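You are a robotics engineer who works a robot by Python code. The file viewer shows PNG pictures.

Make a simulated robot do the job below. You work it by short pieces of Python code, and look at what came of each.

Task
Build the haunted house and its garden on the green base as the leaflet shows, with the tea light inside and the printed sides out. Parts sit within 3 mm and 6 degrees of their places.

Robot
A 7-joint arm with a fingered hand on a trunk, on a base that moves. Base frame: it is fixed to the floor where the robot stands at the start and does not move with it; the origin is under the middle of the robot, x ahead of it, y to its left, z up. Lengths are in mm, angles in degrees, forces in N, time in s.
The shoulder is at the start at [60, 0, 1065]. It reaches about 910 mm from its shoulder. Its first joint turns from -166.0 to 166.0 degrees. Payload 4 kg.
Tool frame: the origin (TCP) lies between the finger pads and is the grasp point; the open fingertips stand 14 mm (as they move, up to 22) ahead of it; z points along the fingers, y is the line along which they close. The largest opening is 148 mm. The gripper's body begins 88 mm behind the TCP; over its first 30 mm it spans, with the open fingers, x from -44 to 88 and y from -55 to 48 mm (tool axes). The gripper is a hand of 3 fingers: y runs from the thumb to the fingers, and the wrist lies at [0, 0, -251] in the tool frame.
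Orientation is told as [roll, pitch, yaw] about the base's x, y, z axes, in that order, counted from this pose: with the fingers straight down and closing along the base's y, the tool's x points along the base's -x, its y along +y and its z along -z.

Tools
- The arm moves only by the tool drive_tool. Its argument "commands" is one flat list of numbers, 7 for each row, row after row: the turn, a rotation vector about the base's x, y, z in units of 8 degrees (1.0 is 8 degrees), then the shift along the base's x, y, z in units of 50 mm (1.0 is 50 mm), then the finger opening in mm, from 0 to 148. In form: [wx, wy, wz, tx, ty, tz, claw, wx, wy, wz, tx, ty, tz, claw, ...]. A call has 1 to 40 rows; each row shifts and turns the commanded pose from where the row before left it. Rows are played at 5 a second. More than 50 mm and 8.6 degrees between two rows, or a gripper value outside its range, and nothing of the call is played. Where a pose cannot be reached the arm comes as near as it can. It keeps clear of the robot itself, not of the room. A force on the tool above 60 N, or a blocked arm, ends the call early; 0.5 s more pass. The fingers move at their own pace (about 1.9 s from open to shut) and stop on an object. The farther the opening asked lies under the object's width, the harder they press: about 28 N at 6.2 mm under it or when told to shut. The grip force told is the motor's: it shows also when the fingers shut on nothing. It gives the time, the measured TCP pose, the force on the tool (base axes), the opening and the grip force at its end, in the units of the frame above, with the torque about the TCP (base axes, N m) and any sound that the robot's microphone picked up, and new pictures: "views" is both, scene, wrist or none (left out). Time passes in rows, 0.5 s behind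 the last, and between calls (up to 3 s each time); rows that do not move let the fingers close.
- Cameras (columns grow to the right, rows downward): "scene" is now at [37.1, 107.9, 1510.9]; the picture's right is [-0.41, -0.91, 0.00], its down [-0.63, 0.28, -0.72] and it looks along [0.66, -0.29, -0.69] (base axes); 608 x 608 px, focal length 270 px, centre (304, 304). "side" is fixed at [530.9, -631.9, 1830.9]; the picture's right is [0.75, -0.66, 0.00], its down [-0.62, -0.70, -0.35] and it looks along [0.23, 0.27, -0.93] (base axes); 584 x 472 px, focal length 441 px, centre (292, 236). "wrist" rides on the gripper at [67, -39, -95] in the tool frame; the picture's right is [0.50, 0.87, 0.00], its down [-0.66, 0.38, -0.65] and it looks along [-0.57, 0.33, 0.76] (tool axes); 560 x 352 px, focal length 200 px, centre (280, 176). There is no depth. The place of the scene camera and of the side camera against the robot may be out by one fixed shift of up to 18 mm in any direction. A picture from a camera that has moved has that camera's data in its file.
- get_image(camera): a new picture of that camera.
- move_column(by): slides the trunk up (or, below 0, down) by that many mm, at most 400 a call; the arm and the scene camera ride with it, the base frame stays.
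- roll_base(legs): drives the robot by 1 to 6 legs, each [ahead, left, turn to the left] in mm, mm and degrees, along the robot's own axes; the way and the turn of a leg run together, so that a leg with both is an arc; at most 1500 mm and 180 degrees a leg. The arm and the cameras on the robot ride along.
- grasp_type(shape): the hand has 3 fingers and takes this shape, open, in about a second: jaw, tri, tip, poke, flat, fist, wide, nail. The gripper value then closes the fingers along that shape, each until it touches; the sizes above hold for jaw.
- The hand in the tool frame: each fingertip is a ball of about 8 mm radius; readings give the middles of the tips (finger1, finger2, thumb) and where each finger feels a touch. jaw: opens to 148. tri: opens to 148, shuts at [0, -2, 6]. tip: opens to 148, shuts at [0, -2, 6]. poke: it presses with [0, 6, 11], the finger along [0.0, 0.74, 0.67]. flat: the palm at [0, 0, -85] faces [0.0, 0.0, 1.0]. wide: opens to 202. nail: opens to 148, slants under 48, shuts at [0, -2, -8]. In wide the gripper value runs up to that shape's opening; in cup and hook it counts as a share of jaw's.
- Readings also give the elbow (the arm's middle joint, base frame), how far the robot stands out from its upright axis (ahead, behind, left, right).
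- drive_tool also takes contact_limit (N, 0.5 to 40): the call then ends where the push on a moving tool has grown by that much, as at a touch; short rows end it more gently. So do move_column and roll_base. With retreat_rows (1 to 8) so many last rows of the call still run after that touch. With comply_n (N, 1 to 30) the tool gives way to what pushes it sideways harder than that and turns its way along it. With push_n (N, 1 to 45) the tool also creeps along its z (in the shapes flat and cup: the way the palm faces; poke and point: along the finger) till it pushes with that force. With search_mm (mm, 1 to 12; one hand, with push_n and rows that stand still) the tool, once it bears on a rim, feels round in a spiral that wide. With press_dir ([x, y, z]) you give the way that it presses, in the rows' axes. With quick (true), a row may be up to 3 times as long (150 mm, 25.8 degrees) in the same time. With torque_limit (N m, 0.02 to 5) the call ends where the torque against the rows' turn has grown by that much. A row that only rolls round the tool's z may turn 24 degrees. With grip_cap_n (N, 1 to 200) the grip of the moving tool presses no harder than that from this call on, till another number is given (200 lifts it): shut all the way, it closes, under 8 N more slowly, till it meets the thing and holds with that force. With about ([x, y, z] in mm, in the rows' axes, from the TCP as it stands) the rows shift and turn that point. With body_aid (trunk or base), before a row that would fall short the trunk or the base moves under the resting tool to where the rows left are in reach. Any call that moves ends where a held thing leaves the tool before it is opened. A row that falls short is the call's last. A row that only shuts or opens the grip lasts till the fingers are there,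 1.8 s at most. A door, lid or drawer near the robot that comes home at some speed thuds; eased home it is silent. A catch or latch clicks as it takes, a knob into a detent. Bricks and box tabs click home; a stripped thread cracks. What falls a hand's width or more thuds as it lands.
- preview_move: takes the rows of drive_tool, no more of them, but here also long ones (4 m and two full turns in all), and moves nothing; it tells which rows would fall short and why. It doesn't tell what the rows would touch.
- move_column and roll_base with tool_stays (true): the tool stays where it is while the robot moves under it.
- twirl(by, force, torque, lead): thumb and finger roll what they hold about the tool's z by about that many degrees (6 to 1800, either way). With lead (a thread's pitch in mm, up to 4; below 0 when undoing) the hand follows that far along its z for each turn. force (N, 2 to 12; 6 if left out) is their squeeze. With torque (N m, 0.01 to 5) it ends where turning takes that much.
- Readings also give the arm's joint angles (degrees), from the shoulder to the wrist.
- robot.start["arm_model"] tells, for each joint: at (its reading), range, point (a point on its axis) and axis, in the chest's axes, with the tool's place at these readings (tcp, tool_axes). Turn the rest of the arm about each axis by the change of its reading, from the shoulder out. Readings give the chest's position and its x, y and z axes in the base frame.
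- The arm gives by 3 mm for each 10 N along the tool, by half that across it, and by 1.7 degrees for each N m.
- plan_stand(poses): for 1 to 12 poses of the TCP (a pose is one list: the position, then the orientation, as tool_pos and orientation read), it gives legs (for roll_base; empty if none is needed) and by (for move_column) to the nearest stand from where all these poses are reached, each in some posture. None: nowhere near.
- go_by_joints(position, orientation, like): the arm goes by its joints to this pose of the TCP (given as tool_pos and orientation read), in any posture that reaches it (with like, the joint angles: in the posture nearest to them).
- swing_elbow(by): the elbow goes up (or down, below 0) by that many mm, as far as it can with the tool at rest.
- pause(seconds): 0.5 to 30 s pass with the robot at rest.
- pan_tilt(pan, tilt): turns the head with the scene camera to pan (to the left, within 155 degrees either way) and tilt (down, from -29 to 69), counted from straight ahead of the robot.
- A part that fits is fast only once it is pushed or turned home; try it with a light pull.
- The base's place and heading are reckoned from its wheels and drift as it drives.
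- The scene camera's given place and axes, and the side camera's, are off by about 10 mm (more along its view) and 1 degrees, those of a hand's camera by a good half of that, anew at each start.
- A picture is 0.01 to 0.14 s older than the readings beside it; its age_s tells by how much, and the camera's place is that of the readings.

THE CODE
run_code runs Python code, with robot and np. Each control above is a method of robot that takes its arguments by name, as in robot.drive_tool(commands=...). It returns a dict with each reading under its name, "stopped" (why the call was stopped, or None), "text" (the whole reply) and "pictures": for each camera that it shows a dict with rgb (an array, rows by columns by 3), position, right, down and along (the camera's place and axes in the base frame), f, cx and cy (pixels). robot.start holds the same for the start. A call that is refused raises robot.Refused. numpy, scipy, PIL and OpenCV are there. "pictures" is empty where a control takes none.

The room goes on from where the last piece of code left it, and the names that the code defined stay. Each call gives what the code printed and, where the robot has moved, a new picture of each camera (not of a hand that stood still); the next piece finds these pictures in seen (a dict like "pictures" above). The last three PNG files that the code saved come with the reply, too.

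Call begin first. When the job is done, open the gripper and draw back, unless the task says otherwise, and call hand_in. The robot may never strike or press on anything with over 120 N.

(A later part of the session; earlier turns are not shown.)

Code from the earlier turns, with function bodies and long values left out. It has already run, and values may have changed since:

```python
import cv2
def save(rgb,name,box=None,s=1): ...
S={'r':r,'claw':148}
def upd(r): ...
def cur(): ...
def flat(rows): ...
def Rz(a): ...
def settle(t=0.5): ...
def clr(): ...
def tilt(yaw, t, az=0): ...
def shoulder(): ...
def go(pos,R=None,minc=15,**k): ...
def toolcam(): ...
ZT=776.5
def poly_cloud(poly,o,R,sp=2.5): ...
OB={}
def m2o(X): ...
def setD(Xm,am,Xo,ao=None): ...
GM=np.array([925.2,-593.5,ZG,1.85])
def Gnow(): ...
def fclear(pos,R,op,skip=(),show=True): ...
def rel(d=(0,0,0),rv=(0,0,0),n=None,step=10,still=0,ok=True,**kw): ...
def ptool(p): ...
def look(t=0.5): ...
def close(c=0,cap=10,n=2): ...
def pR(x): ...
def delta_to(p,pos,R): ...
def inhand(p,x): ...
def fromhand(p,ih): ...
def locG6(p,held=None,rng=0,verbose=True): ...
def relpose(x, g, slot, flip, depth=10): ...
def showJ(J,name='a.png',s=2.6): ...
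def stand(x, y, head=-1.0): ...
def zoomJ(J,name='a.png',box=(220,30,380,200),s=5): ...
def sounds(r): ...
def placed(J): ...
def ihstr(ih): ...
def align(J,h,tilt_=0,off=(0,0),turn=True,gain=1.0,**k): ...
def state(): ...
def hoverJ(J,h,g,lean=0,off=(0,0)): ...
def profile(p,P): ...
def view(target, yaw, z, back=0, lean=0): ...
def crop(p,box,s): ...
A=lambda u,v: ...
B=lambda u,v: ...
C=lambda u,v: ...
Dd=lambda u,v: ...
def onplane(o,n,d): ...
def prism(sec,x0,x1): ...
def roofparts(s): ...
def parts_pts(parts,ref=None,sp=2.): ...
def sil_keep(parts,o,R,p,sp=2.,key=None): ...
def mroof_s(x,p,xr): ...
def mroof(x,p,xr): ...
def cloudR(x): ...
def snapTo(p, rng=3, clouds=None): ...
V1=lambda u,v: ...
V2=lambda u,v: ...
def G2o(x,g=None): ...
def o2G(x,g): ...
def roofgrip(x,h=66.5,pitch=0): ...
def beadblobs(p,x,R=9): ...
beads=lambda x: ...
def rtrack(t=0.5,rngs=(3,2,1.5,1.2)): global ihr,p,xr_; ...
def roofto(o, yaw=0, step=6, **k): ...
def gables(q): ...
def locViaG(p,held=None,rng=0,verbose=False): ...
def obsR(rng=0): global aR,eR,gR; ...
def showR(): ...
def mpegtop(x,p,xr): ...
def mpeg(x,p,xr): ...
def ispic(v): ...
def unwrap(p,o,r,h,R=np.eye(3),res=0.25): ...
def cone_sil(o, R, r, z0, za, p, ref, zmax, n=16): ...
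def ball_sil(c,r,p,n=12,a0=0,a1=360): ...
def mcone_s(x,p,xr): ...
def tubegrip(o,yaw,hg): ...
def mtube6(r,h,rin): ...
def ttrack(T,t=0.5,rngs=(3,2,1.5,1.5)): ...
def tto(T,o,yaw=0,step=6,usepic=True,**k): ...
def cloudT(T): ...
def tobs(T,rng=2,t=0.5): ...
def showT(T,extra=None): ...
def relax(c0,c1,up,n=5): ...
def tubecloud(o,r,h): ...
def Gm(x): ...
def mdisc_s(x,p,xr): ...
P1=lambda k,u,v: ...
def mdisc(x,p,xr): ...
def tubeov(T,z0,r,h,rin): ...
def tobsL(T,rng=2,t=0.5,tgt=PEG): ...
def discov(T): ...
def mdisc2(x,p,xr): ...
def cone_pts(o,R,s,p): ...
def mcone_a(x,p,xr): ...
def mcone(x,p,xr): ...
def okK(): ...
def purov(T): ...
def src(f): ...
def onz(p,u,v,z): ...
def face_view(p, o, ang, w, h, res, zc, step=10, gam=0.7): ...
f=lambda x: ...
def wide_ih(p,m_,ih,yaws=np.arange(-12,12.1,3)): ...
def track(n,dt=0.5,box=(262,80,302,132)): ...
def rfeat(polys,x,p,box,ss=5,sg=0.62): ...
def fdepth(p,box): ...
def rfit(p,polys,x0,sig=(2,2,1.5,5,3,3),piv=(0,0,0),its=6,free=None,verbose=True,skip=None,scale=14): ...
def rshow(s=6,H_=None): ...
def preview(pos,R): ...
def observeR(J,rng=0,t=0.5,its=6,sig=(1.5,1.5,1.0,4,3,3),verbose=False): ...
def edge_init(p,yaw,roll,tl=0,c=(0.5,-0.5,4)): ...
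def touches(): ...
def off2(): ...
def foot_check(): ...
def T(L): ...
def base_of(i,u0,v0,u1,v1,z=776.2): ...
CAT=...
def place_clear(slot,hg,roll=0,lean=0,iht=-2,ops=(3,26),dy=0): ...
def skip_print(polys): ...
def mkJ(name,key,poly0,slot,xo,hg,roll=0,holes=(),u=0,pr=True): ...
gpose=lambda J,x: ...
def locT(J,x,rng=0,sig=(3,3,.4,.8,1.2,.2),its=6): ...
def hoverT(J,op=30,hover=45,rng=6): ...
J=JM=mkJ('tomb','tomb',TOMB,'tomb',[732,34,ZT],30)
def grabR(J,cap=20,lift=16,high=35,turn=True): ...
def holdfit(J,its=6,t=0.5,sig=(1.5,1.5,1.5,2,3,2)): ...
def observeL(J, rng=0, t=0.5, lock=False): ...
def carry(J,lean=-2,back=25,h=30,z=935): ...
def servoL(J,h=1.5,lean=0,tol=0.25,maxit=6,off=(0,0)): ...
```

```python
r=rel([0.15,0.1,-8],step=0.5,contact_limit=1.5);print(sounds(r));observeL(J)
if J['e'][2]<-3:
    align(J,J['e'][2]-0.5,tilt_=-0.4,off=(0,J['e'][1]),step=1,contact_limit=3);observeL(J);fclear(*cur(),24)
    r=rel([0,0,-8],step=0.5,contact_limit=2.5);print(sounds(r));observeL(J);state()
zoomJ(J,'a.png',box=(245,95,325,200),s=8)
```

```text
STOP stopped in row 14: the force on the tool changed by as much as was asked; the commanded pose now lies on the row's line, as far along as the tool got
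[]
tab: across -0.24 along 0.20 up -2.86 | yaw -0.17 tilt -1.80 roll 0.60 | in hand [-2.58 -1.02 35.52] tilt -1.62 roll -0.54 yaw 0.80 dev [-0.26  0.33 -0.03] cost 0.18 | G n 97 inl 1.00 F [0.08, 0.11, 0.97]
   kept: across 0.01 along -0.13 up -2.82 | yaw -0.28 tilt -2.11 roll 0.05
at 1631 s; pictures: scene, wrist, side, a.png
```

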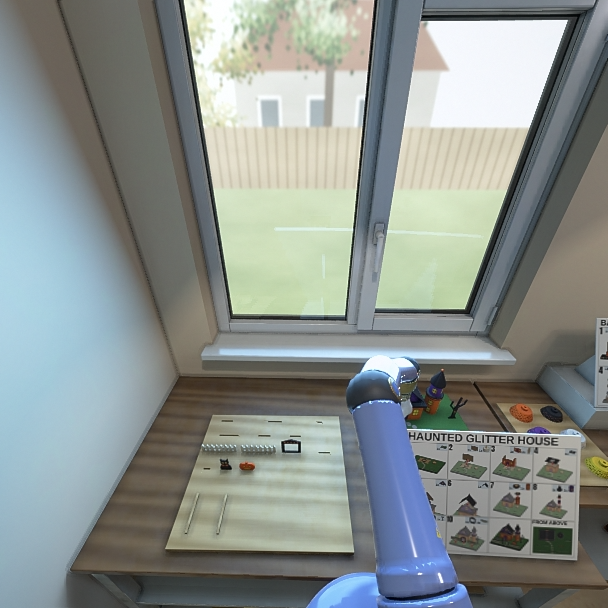

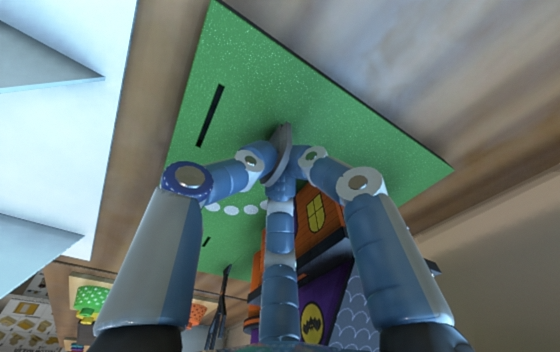

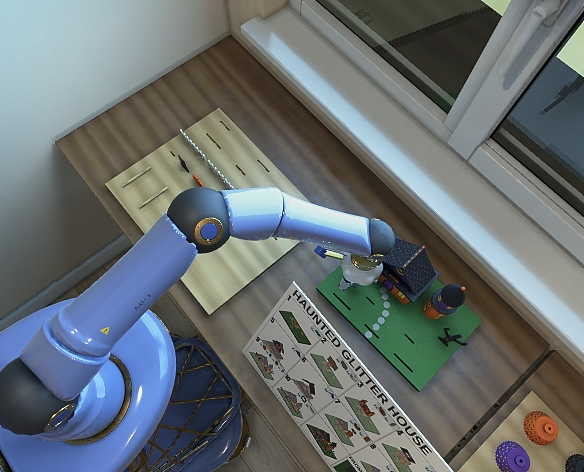

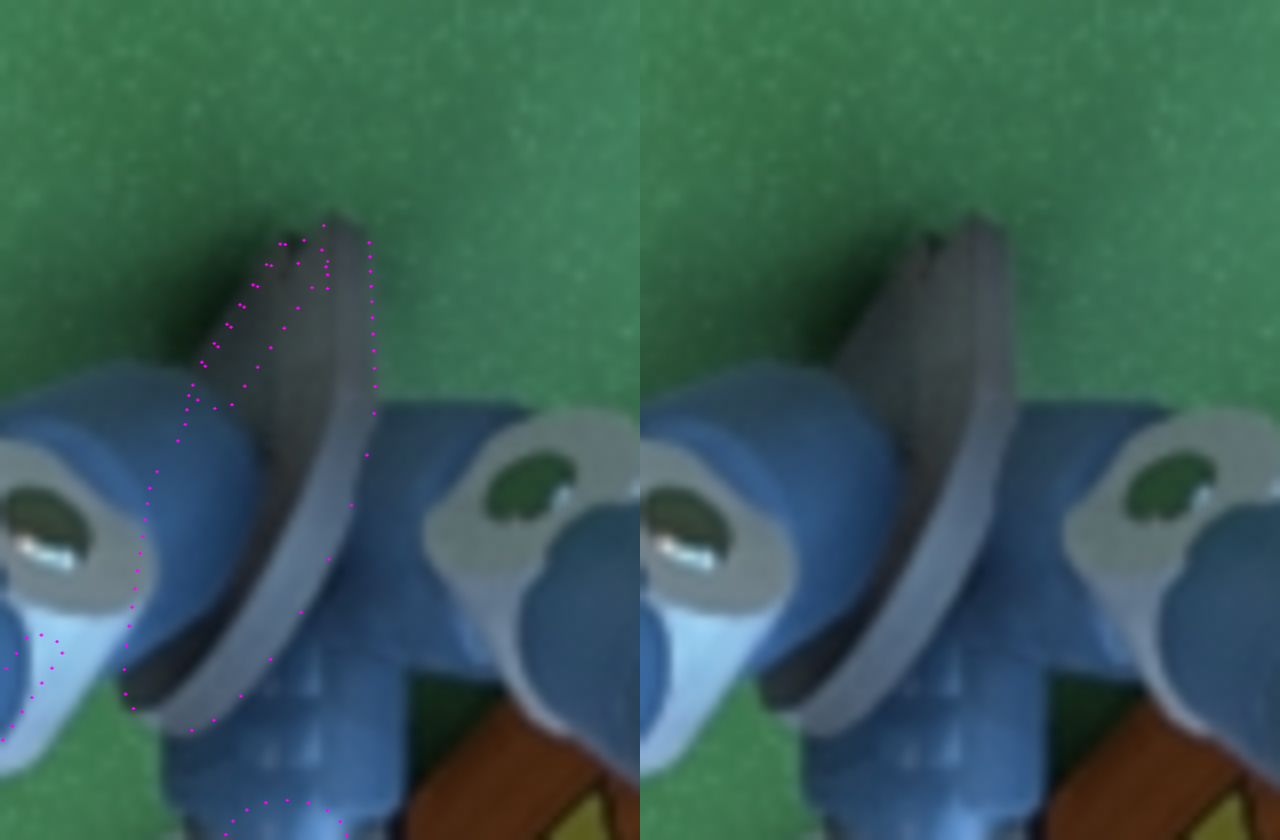

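```python
def slide_ih(J,dz):
    # moves the in-hand pose along the camera's ray to the tab so that the tab rises by dz
    c=toolcam()['position'];o,R=J['ih'];t=o+R@[0,0,-10];r=(t-c)/np.linalg.norm(t-c);tR=ptool(J['p'])[1];k=dz/-(tR@r)[2];J['ih']=(o-r*k,R);print(ihstr(J['ih']))
slide_ih(J,2.7)
rel([0,0,2.5],step=0.8);observeL(J)
print(servoL(J,2.0,-1.2));fclear(*cur(),4)
r=rel([0,0,-7],step=0.5,contact_limit=1.5);print(sounds(r));observeL(J)
zoomJ(J,'a.png',box=(245,95,325,200),s=8)
```

```text
in hand [-1.48 -1.58 32.78] tilt -1.92 roll 0.02 yaw 0.92
tab: across -0.80 along 1.42 up 1.72 | yaw -0.24 tilt -2.05 roll -0.22 | in hand [-1.18 -1.96 32.87] tilt -1.93 roll 0.26 yaw 0.90 dev [-0.39  0.25 -0.07] cost 0.19 | G n 96 inl 1.00 F [0.24, -0.38, -0.02]
   kept: across -0.41 along 1.17 up 1.81 | yaw -0.27 tilt -2.05 roll 0.02
tab: across -1.58 along 0.19 up 4.04 | yaw -0.08 tilt -1.02 roll -0.40 | in hand [-1.26 -2.07 32.9 ] tilt -1.78 roll 0.26 yaw 1.18 dev [-0.53  0.17 -0.1 ] cost 0.20 | G n 94 inl 1.00 F [0.31, 0.26, 0.14]
   kept: across -1.06 along 0.02 up 4.15 | yaw 0.17 tilt -1.16 roll -0.16
tab: across 0.15 along 0.56 up 1.91 | yaw 0.20 tilt -1.21 roll 0.26 | in hand [-0.94 -2.06 32.86] tilt -1.86 roll -0.46 yaw 0.89 dev [-0.5   0.61 -0.06] cost 0.23 | G n 94 inl 1.00 F [-0.07, 0.33, -0.27]
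   kept: across 0.65 along -0.05 up 1.98 | yaw 0.18 tilt -1.28 roll -0.22
tab: across -0.59 along 0.38 up 1.54 | yaw 0.12 tilt -1.28 roll 0.10 | in hand [-1.12 -1.99 32.9 ] tilt -1.93 roll -0.30 yaw 0.98 dev [-0.42  0.41 -0.1 ] cost 0.19 | G n 94 inl 1.00 F [0.11, 0.36, -0.04]
   kept: across -0.17 along -0.02 up 1.65 | yaw 0.20 tilt -1.27 roll -0.22
True
finger clearance {'ceil': 9.3, 'front': 19.3, 'roof': 22.0, 'sideL': 30.4}
[]
tab: across 1.27 along 0.70 up -5.74 | yaw 1.07 tilt -2.18 roll -0.37 | in hand [-1.04 -1.21 32.87] tilt -2.93 roll 0.20 yaw 0.06 dev [ 0.54  0.41 -0.1 ] cost 0.20 | G n 96 inl 1.00 F [-0.36, 0.13, -0.01]
   kept: across 0.73 along 0.29 up -5.65 | yaw 0.19 tilt -1.17 roll -0.17
at 1639 s; pictures: scene, wrist, side, a.png
```

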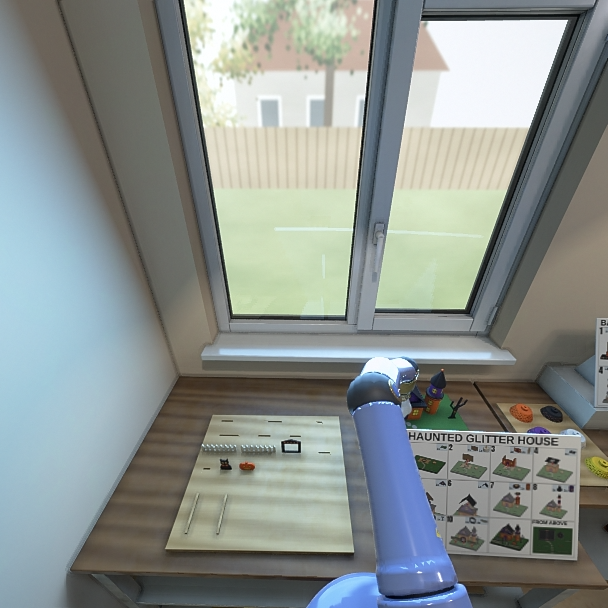

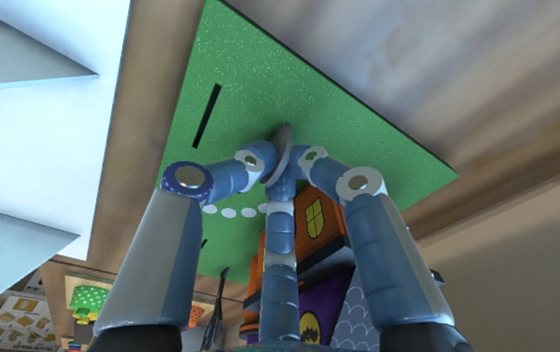

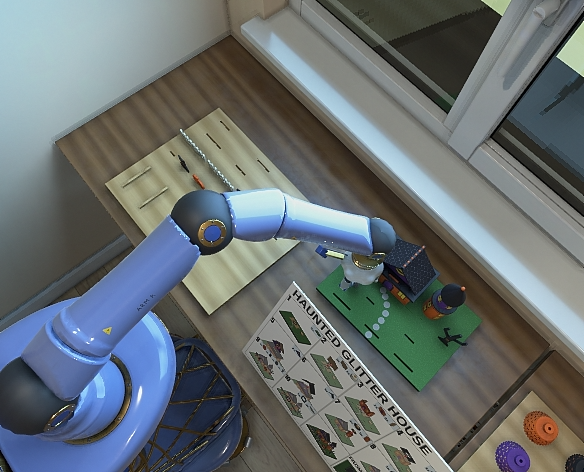

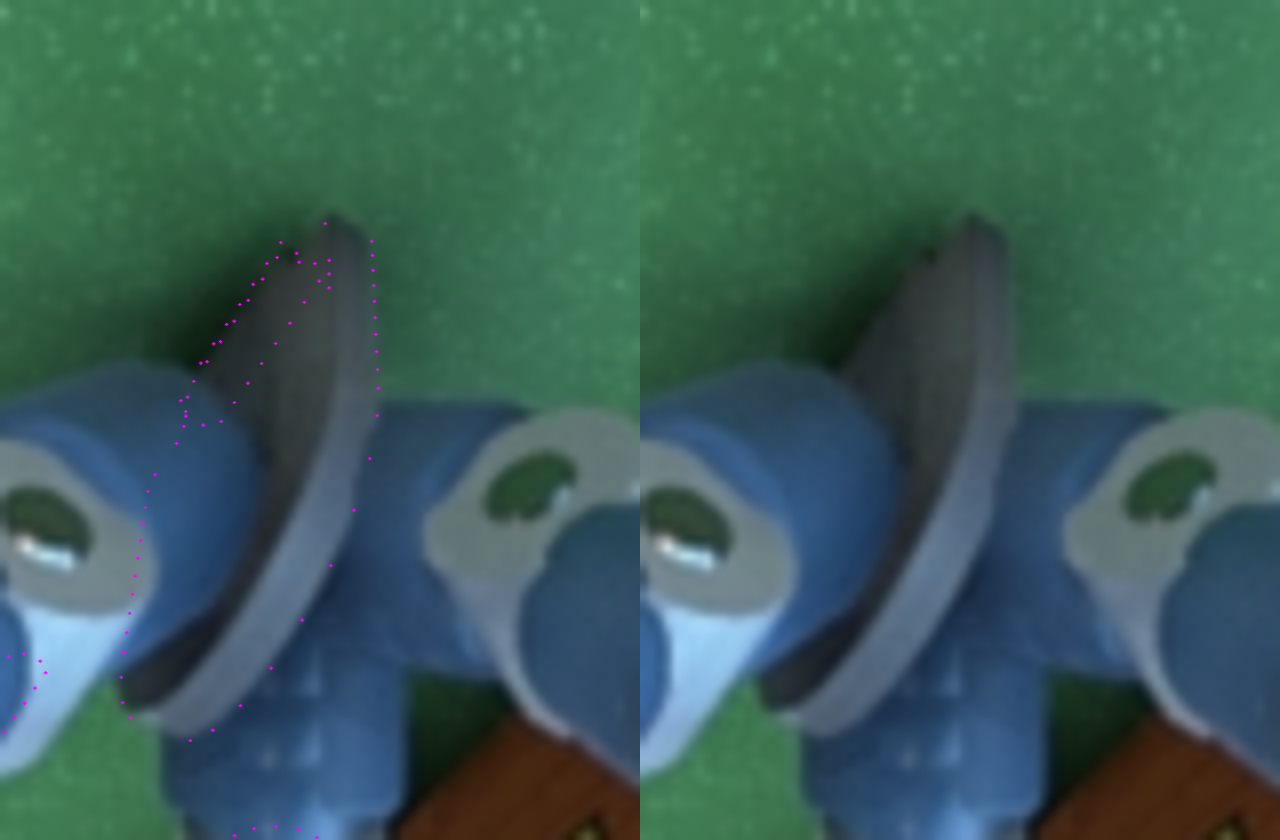

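```python
r=rel([-0.3,0,-7],step=0.5,contact_limit=2.5);print(sounds(r));observeL(J);state();c=fclear(*cur(),23)
def letgo(J,op=23,up=30):
    f=S['r']['mean force'][2]
    if f>1.2: rel([0,0,(f-0.6)*0.3])
    S['claw']=op;upd(robot.drive_tool(commands=flat([[0]*6+[c] for c in np.linspace(5,op,6)]+[[0]*6+[op]]*2)));settle(0.6);state()
    if touches() is not None: print('still touching');return False
    rel([0,0,up*0.6],step=2.5,contact_limit=3,ok=False);rel([-10,0,up*0.4],step=4);return True
def seatedR(J,p=None,rng=0):
    p=p or look();s=J['slot'];C=poly_cloud(J['poly0'],Gm([s[0],s[1],0]),Rz(GM[3]))
    g=locG6(p,m2o(C),rng,False);x=np.r_[g[:3]+pR(g)@[s[0],s[1],0],g[3],0,0]
    x=rfit(p,J['polys0'],x,sig=(0.4,0.5,2.5,1,3,1),verbose=False,skip=J['skip0'],its=8);e,a,_,_=relpose(x,g,s,0,0);print(J['name'],'offset',e,'angles',a,'cost %.2f'%rfit.info['cost'],'G n',locG6.info['n']);return p
if J['e'][2]<-9 and min(c.values())>3:
    if letgo(J): seatedR(J);placed(J);save(rshow(8),'a.png')
```

```text
STOP stopped in row 12: the force on the tool changed by as much as was asked; the commanded pose now lies on the row's line, as far along as the tool got
[]
tab: across 0.24 along 0.69 up -9.99 | yaw 0.99 tilt -0.88 roll -0.14 | in hand [-0.61 -2.22 32.81] tilt -1.50 roll 0.02 yaw 0.08 dev [-0.73  0.85 -0.01] cost 0.25 | G n 100 inl 0.99 F [0.1, -0.57, 1.01]
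   kept: across 0.97 along -0.16 up -9.97 | yaw 0.15 tilt -1.31 roll -0.12
open 3.5 gf 19.9 tips [[3.8, 3.7, 4.9], [-6.1, 4.2, 5.2], [0.6, -10.2, 4.7]] ['touch: [-, -, [-0.1, -5.4, 5.2]]'] F [0.1, -0.57, 1.01] []
finger clearance {'ceil': 3.7, 'front': 11.7, 'roof': 19.9, 'gfront': 25.4}
open 22.8 gf 0.0 tips [[16.2, 9.6, 5.0], [-15.8, 10.2, 5.6], [0.7, -19.9, 5.6]] [] F [0.07, -0.12, 0.15] []
tomb offset [ 0.32  0.1  -0.4 ] angles [ 1.07 -0.97 -0.45] cost 0.16 G n 144
at 1649 s; pictures: scene, wrist, side, a.png
```

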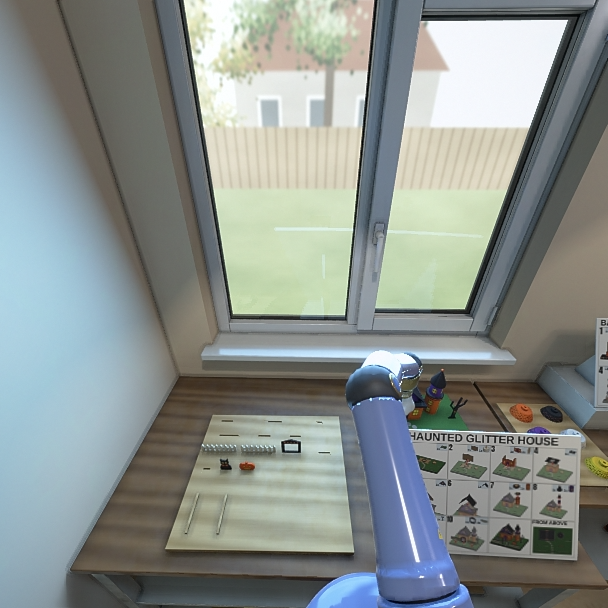

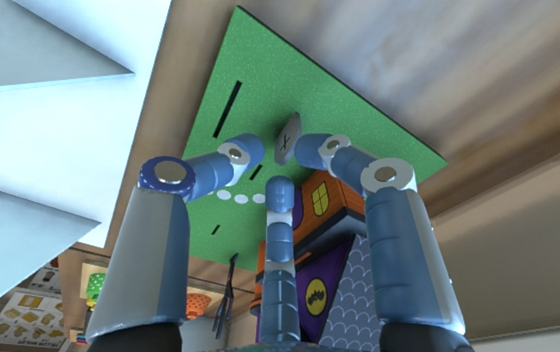

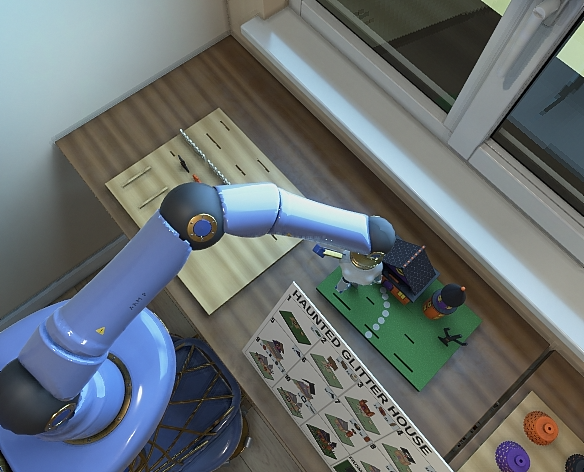

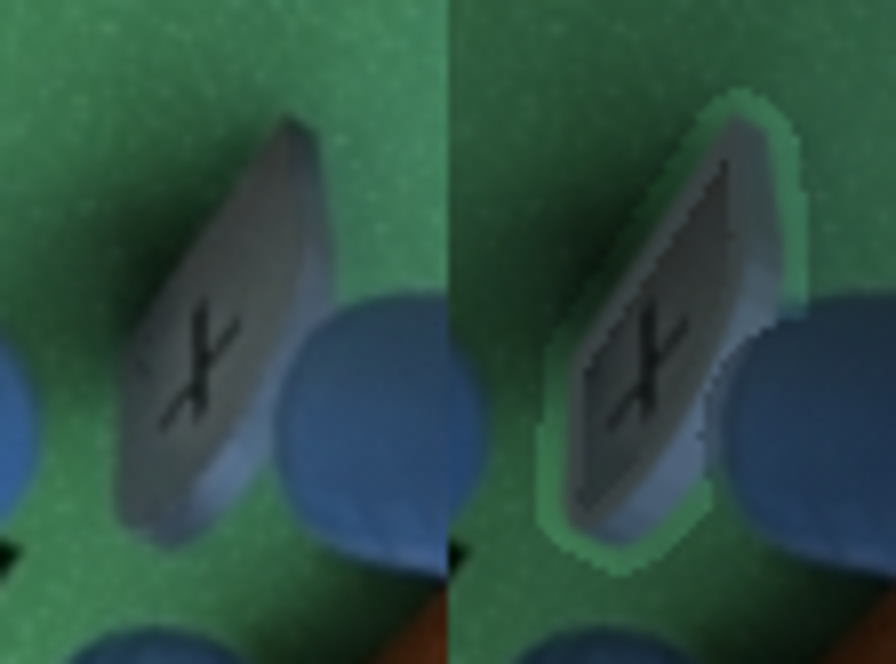

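```python
go(cur()[0]+[-20,0,90],step=15);go([785,-300,945],tilt(-90,0),claw=30)
stand(214,-455)
J=JC=mkJ('cat','cat',CAT,'cat',[729,-23,ZT],36,roll=20)
go([735,-150,935],tilt(-90,0))
hoverT(J,rng=9);save(rshow(8),'a.png');print(S['r']['joint angles'],S['r']['elbow'],shoulder())
```

```text
base [209.5, -461.1, -1.9] chest [210.1, -461.2, 1148.6] t 1653.9 None [620.0, 327.0, 331.0, 295.0]
finger clearance {'pumpkin': 11.8, 'fenceB': 23.4, 'fenceA': 24.6}
reach 584.9005146746173
part [728.69 -25.01 776.46  -1.98   0.11   0.07] cost 0.38 to grip [  1.4   -3.31 -44.32] [ 0.03 -0.02  0.42]
[-58.2, 65.2, -33.7, 70.9, 62.8, 50.8, 3.7] [465.6, -213.0, 1261.2] [ 269.97 -463.54 1148.79]
at 1658 s; pictures: scene, wrist, side, a.png
```

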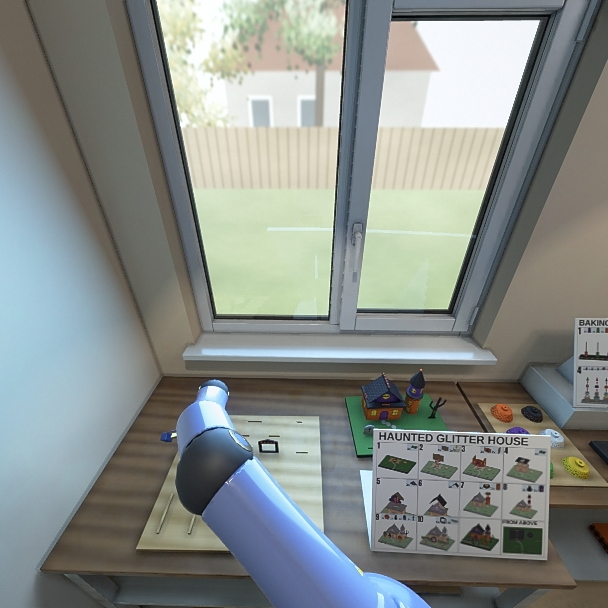

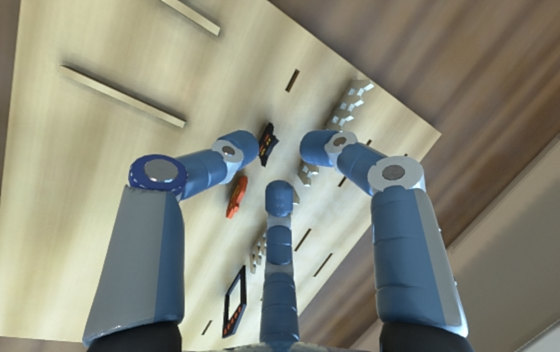

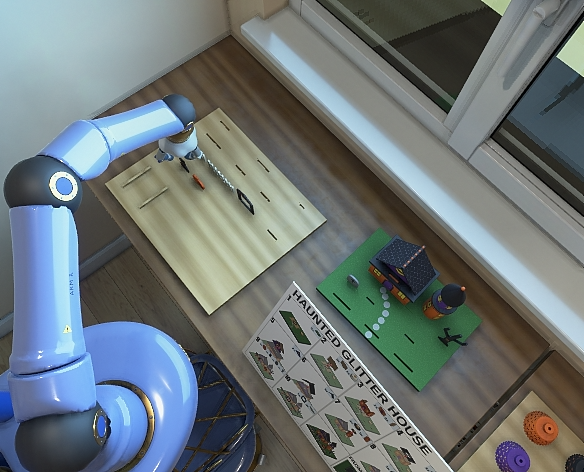

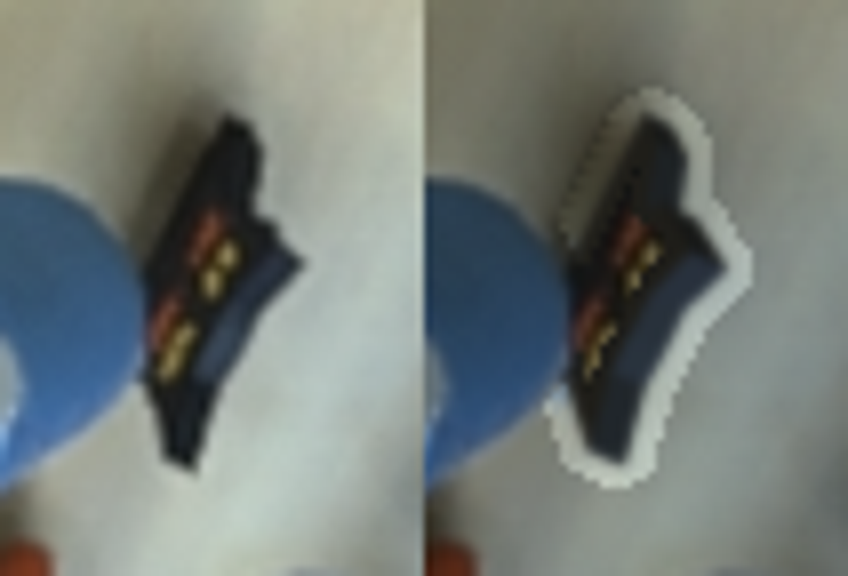

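```python
def grab1(J,cap=20):
    x=J['x0'].copy();x[3]=np.clip(x[3],-3.2,-1.5);x[4]=0;d,rv=delta_to(J['p0'],*gpose(J,x))
    rel([d[0],d[1],0],rv);rel([0,0,d[2]+18],step=4,contact_limit=3,ok=False)
    x,d,rv=locT(J,x,sig=(2,2,.4,.5,1,.2));rel(d,step=3,contact_limit=3,ok=False)
    for it in range(3):
        x,d,rv=locT(J,x,sig=(2,2,.4,.5,1,.2))
        if abs(d[0])<0.7 and abs(d[1])<0.9 and abs(d[2])<1.5: break
        rel(d*0.75,step=1)
    J['im']=rshow(6,800);p=J['p0'];J['ih']=J['ih0']=inhand(p,x);print(ihstr(J['ih']));setD(J['xm'],-1.05,x[:3])
    close(0,cap);settle(1.0);state()
def grab2(J,lift=16,high=35):
    r=rel([0,0,lift],step=1.5,contact_limit=6,ok=False);J['p2']=look();state()
    rel([0,0,high],step=6);del OB[J['key']]
    holdfit(J,8);holdfit(J,t=1.5);state();save(np.hstack([J['im'],rshow(6,800)]),'a.png');thumb_dev(J)
def thumb_dev(J):
    T=[]
    for k in range(4):
        settle(0.5);t=touches()
        if t is not None and t[2] is not None and not isinstance(t[2],str): T.append(t[2])
    if not T: print('no thumb touch');return
    o,R=J['ih'];q=R.T@(np.mean(T,0)-o);print('thumb touch in the part frame',q,'(face at -2)');return q
J['hg']=37
grab1(J);p=look();save(np.hstack([J['im'],cv2.resize(crop(p,(240,100,330,220),6),(600,800))]),'a.png')
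```

```text
part [729.58 -25.96 776.86  -2.3    0.33   0.14] cost 0.33 to grip [ -0.03  -0.75 -19.49] [-0.51 -0.08 -0.25]
part [728.58 -24.79 776.83  -2.47   0.81  -0.01] cost 0.29 to grip [-0.74  0.38  1.44] [-0.47 -0.06 -0.57]
part [729.28 -24.7  776.67  -2.64   1.37   0.1 ] cost 0.39 to grip [-0.11  0.21  0.05] [-0.5   0.02 -0.72]
in hand [-12.76  -2.9   40.7 ] tilt 1.37 roll 20.37 yaw 0.73
drift [  0.81 -24.51  -1.36]
open 6.3 gf 19.8 tips [[5.0, 5.8, 3.1], [-6.1, 4.8, 3.1], [-0.3, -8.5, 6.1]] F [-0.56, -0.01, 0.23] ['touch: [[3.1, 1.8, 3.6], [-3.8, 2.1, 4.6], [-0.1, -4.0, 5.8]]']
open 5.8 gf 19.4 tips [[6.2, 5.2, 2.4], [-6.1, 4.8, 3.1], [-0.3, -8.5, 6.1]] ['touch: [[4.1, 1.9, 4.0], [-3.5, 2.4, 3.0], [0.1, -3.3, 5.8]]'] F [-0.36, -0.09, -0.36] []
at 1668 s; pictures: scene, wrist, side, a.png
```

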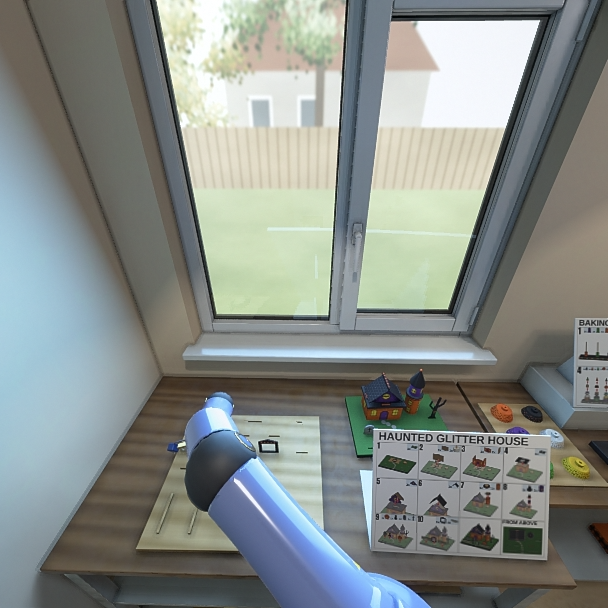

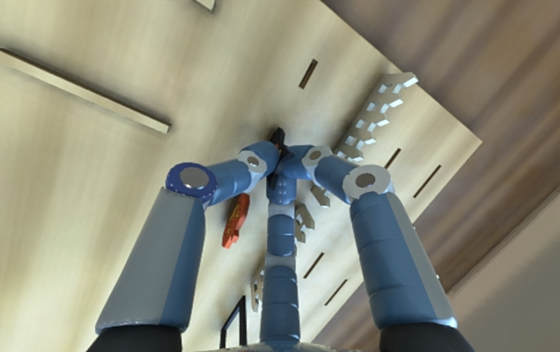

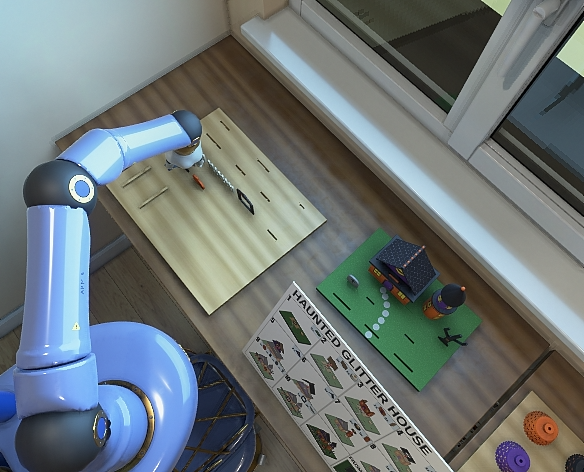

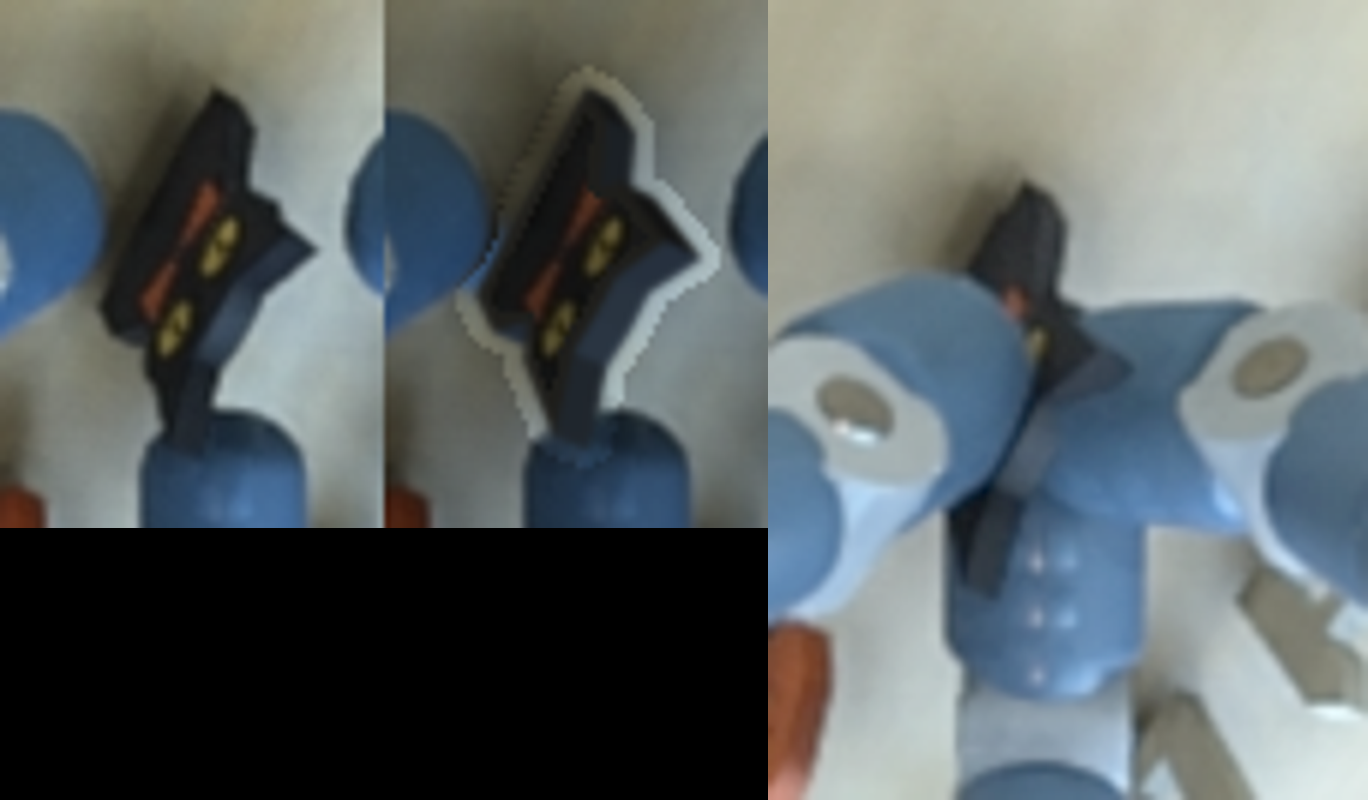

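```python
grab2(J);save(crop(J['p'],(240,100,330,220),8),'b.png')
```

```text
open 6.4 gf 20.5 tips [[6.4, 4.8, 3.4], [-6.1, 4.3, 2.6], [-0.3, -8.5, 6.1]] ['touch: [[4.0, 1.0, 5.1], [-4.6, 0.0, 4.8], [-0.5, -4.9, 6.2]]'] F [0.35, -0.27, -0.34] []
rfit in hand [-11.48  -1.92  38.23] tilt -1.70 roll 19.06 yaw -2.47 cost 0.474 sd [0.2  0.15 0.6  0.44 0.16 0.21]
rfit in hand [-10.58  -2.38  36.17] tilt -2.06 roll 19.44 yaw -2.72 cost 0.475 sd [0.2  0.13 0.61 0.4  0.13 0.19]
open 6.4 gf 19.6 tips [[6.4, 4.8, 3.4], [-6.1, 4.3, 2.6], [-0.3, -8.5, 6.1]] ['touch: [[4.3, 1.2, 4.3], [-5.1, -0.1, 5.5], [0.1, -4.4, 6.4]]'] F [0.2, 0.15, -0.2] []
thumb touch in the part frame [-1.56 -0.04 31.95] (face at -2)
at 1677 s; pictures: scene, wrist, side, a.png, b.png
```

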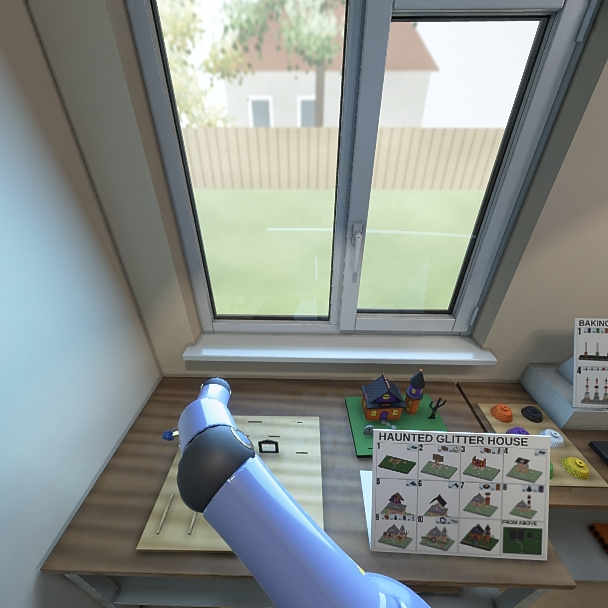

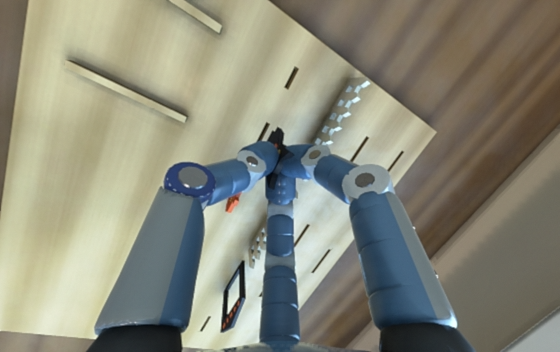

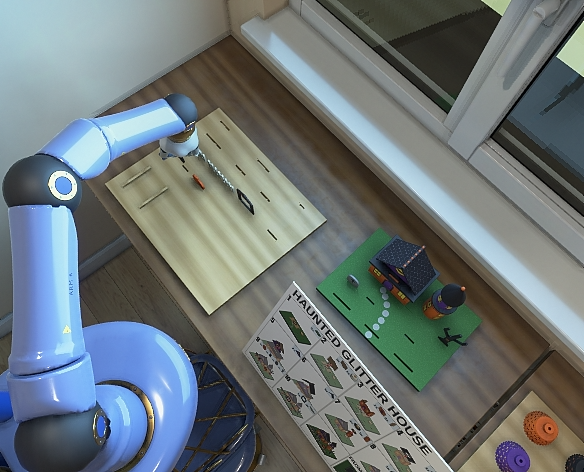

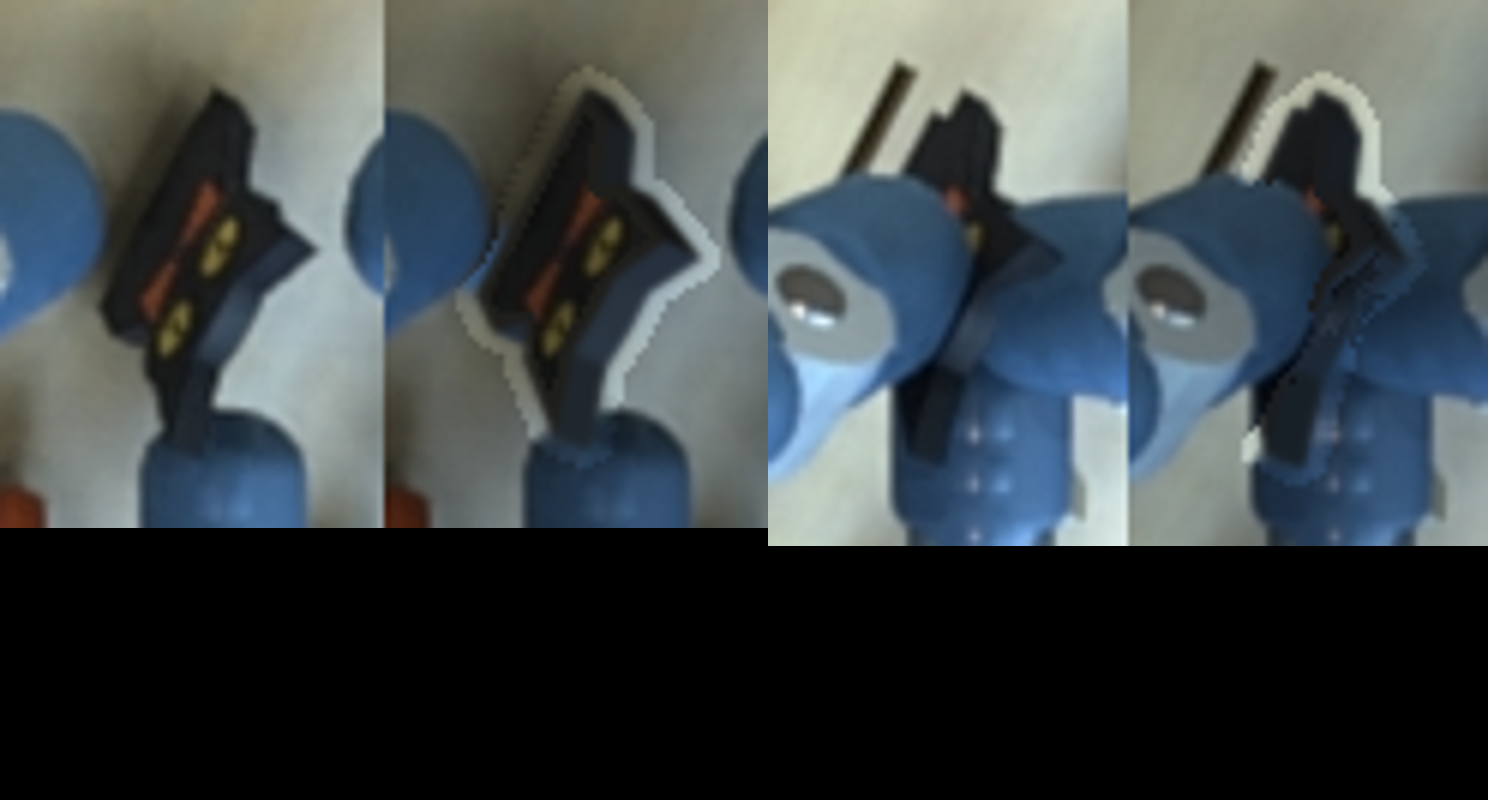

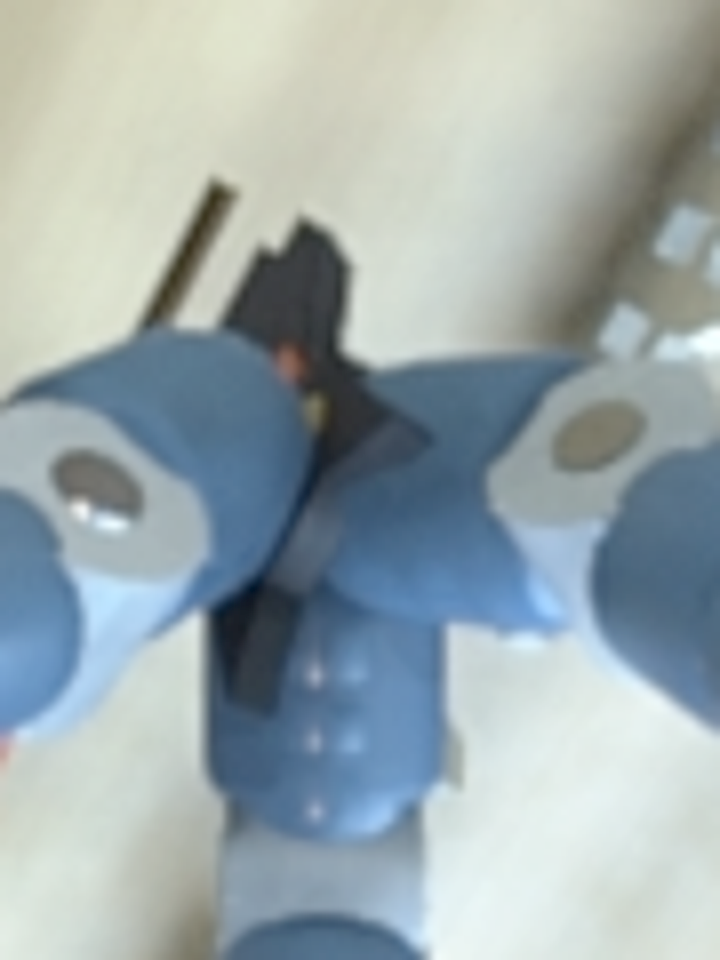

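```python
def set_depth(J,z):
    c=toolcam()['position'];o,R=J['ih'];t=o+R@[0,0,-5];r=(t-c)/np.linalg.norm(t-c);J['ih']=(o+r*(z-o[2])/r[2],R)
    p=J['p'];x=rfit(p,J['polys'],fromhand(p,J['ih']),sig=(1.5,1.5,0.03,2,3,0.4),piv=(0,0,0),its=5,skip=J['skip']);J['ih']=inhand(p,x);J['x']=x
set_depth(J,39.0);thumb_dev(J);im=rshow(8,800)
carry(J,lean=-2);showJ(J);save(np.hstack([im,rshow(8,800)]),'b.png');print(clr(),S['r']['joint angles'])
```

```text
rfit in hand [-11.96  -1.65  39.1 ] tilt -1.75 roll 19.13 yaw -2.43 cost 0.475 sd [0.06 0.08 0.03 0.35 0.15 0.16]
thumb touch in the part frame [-2.42  0.51 35.46] (face at -2)
finger clearance {'ceil': 46.8, 'roof': 48.4, 'tomb': 48.8, 'front': 56.9}
tab: across -26.69 along -3.05 up 31.93 | yaw -0.19 tilt -1.43 roll 1.12 | in hand [-11.89  -1.49  39.02] tilt -1.46 roll 18.40 yaw -2.26 dev [0.12 0.16 0.1 ] cost 0.32 | G n 102 inl 0.99 F [0.1, 0.5, 0.28]
   kept: across -26.81 along -3.22 up 31.83 | yaw -0.00 tilt -1.69 roll 0.37
open 6.4 gf 19.8 tips [[6.4, 4.8, 3.4], [-6.1, 4.3, 2.6], [-0.3, -8.5, 6.1]] ['touch: [[4.7, 0.7, 5.2], [-4.6, 0.4, 5.4], [0.1, -4.5, 5.4]]'] F [0.1, 0.5, 0.28] []
{'upper': 182, 'fore': 89, 'hand': 78, 'cam': 60} [1.7, 67.8, -39.4, 69.3, 58.2, 72.6, -52.2]
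at 1691 s; pictures: scene, wrist, side, a.png, b.png
```

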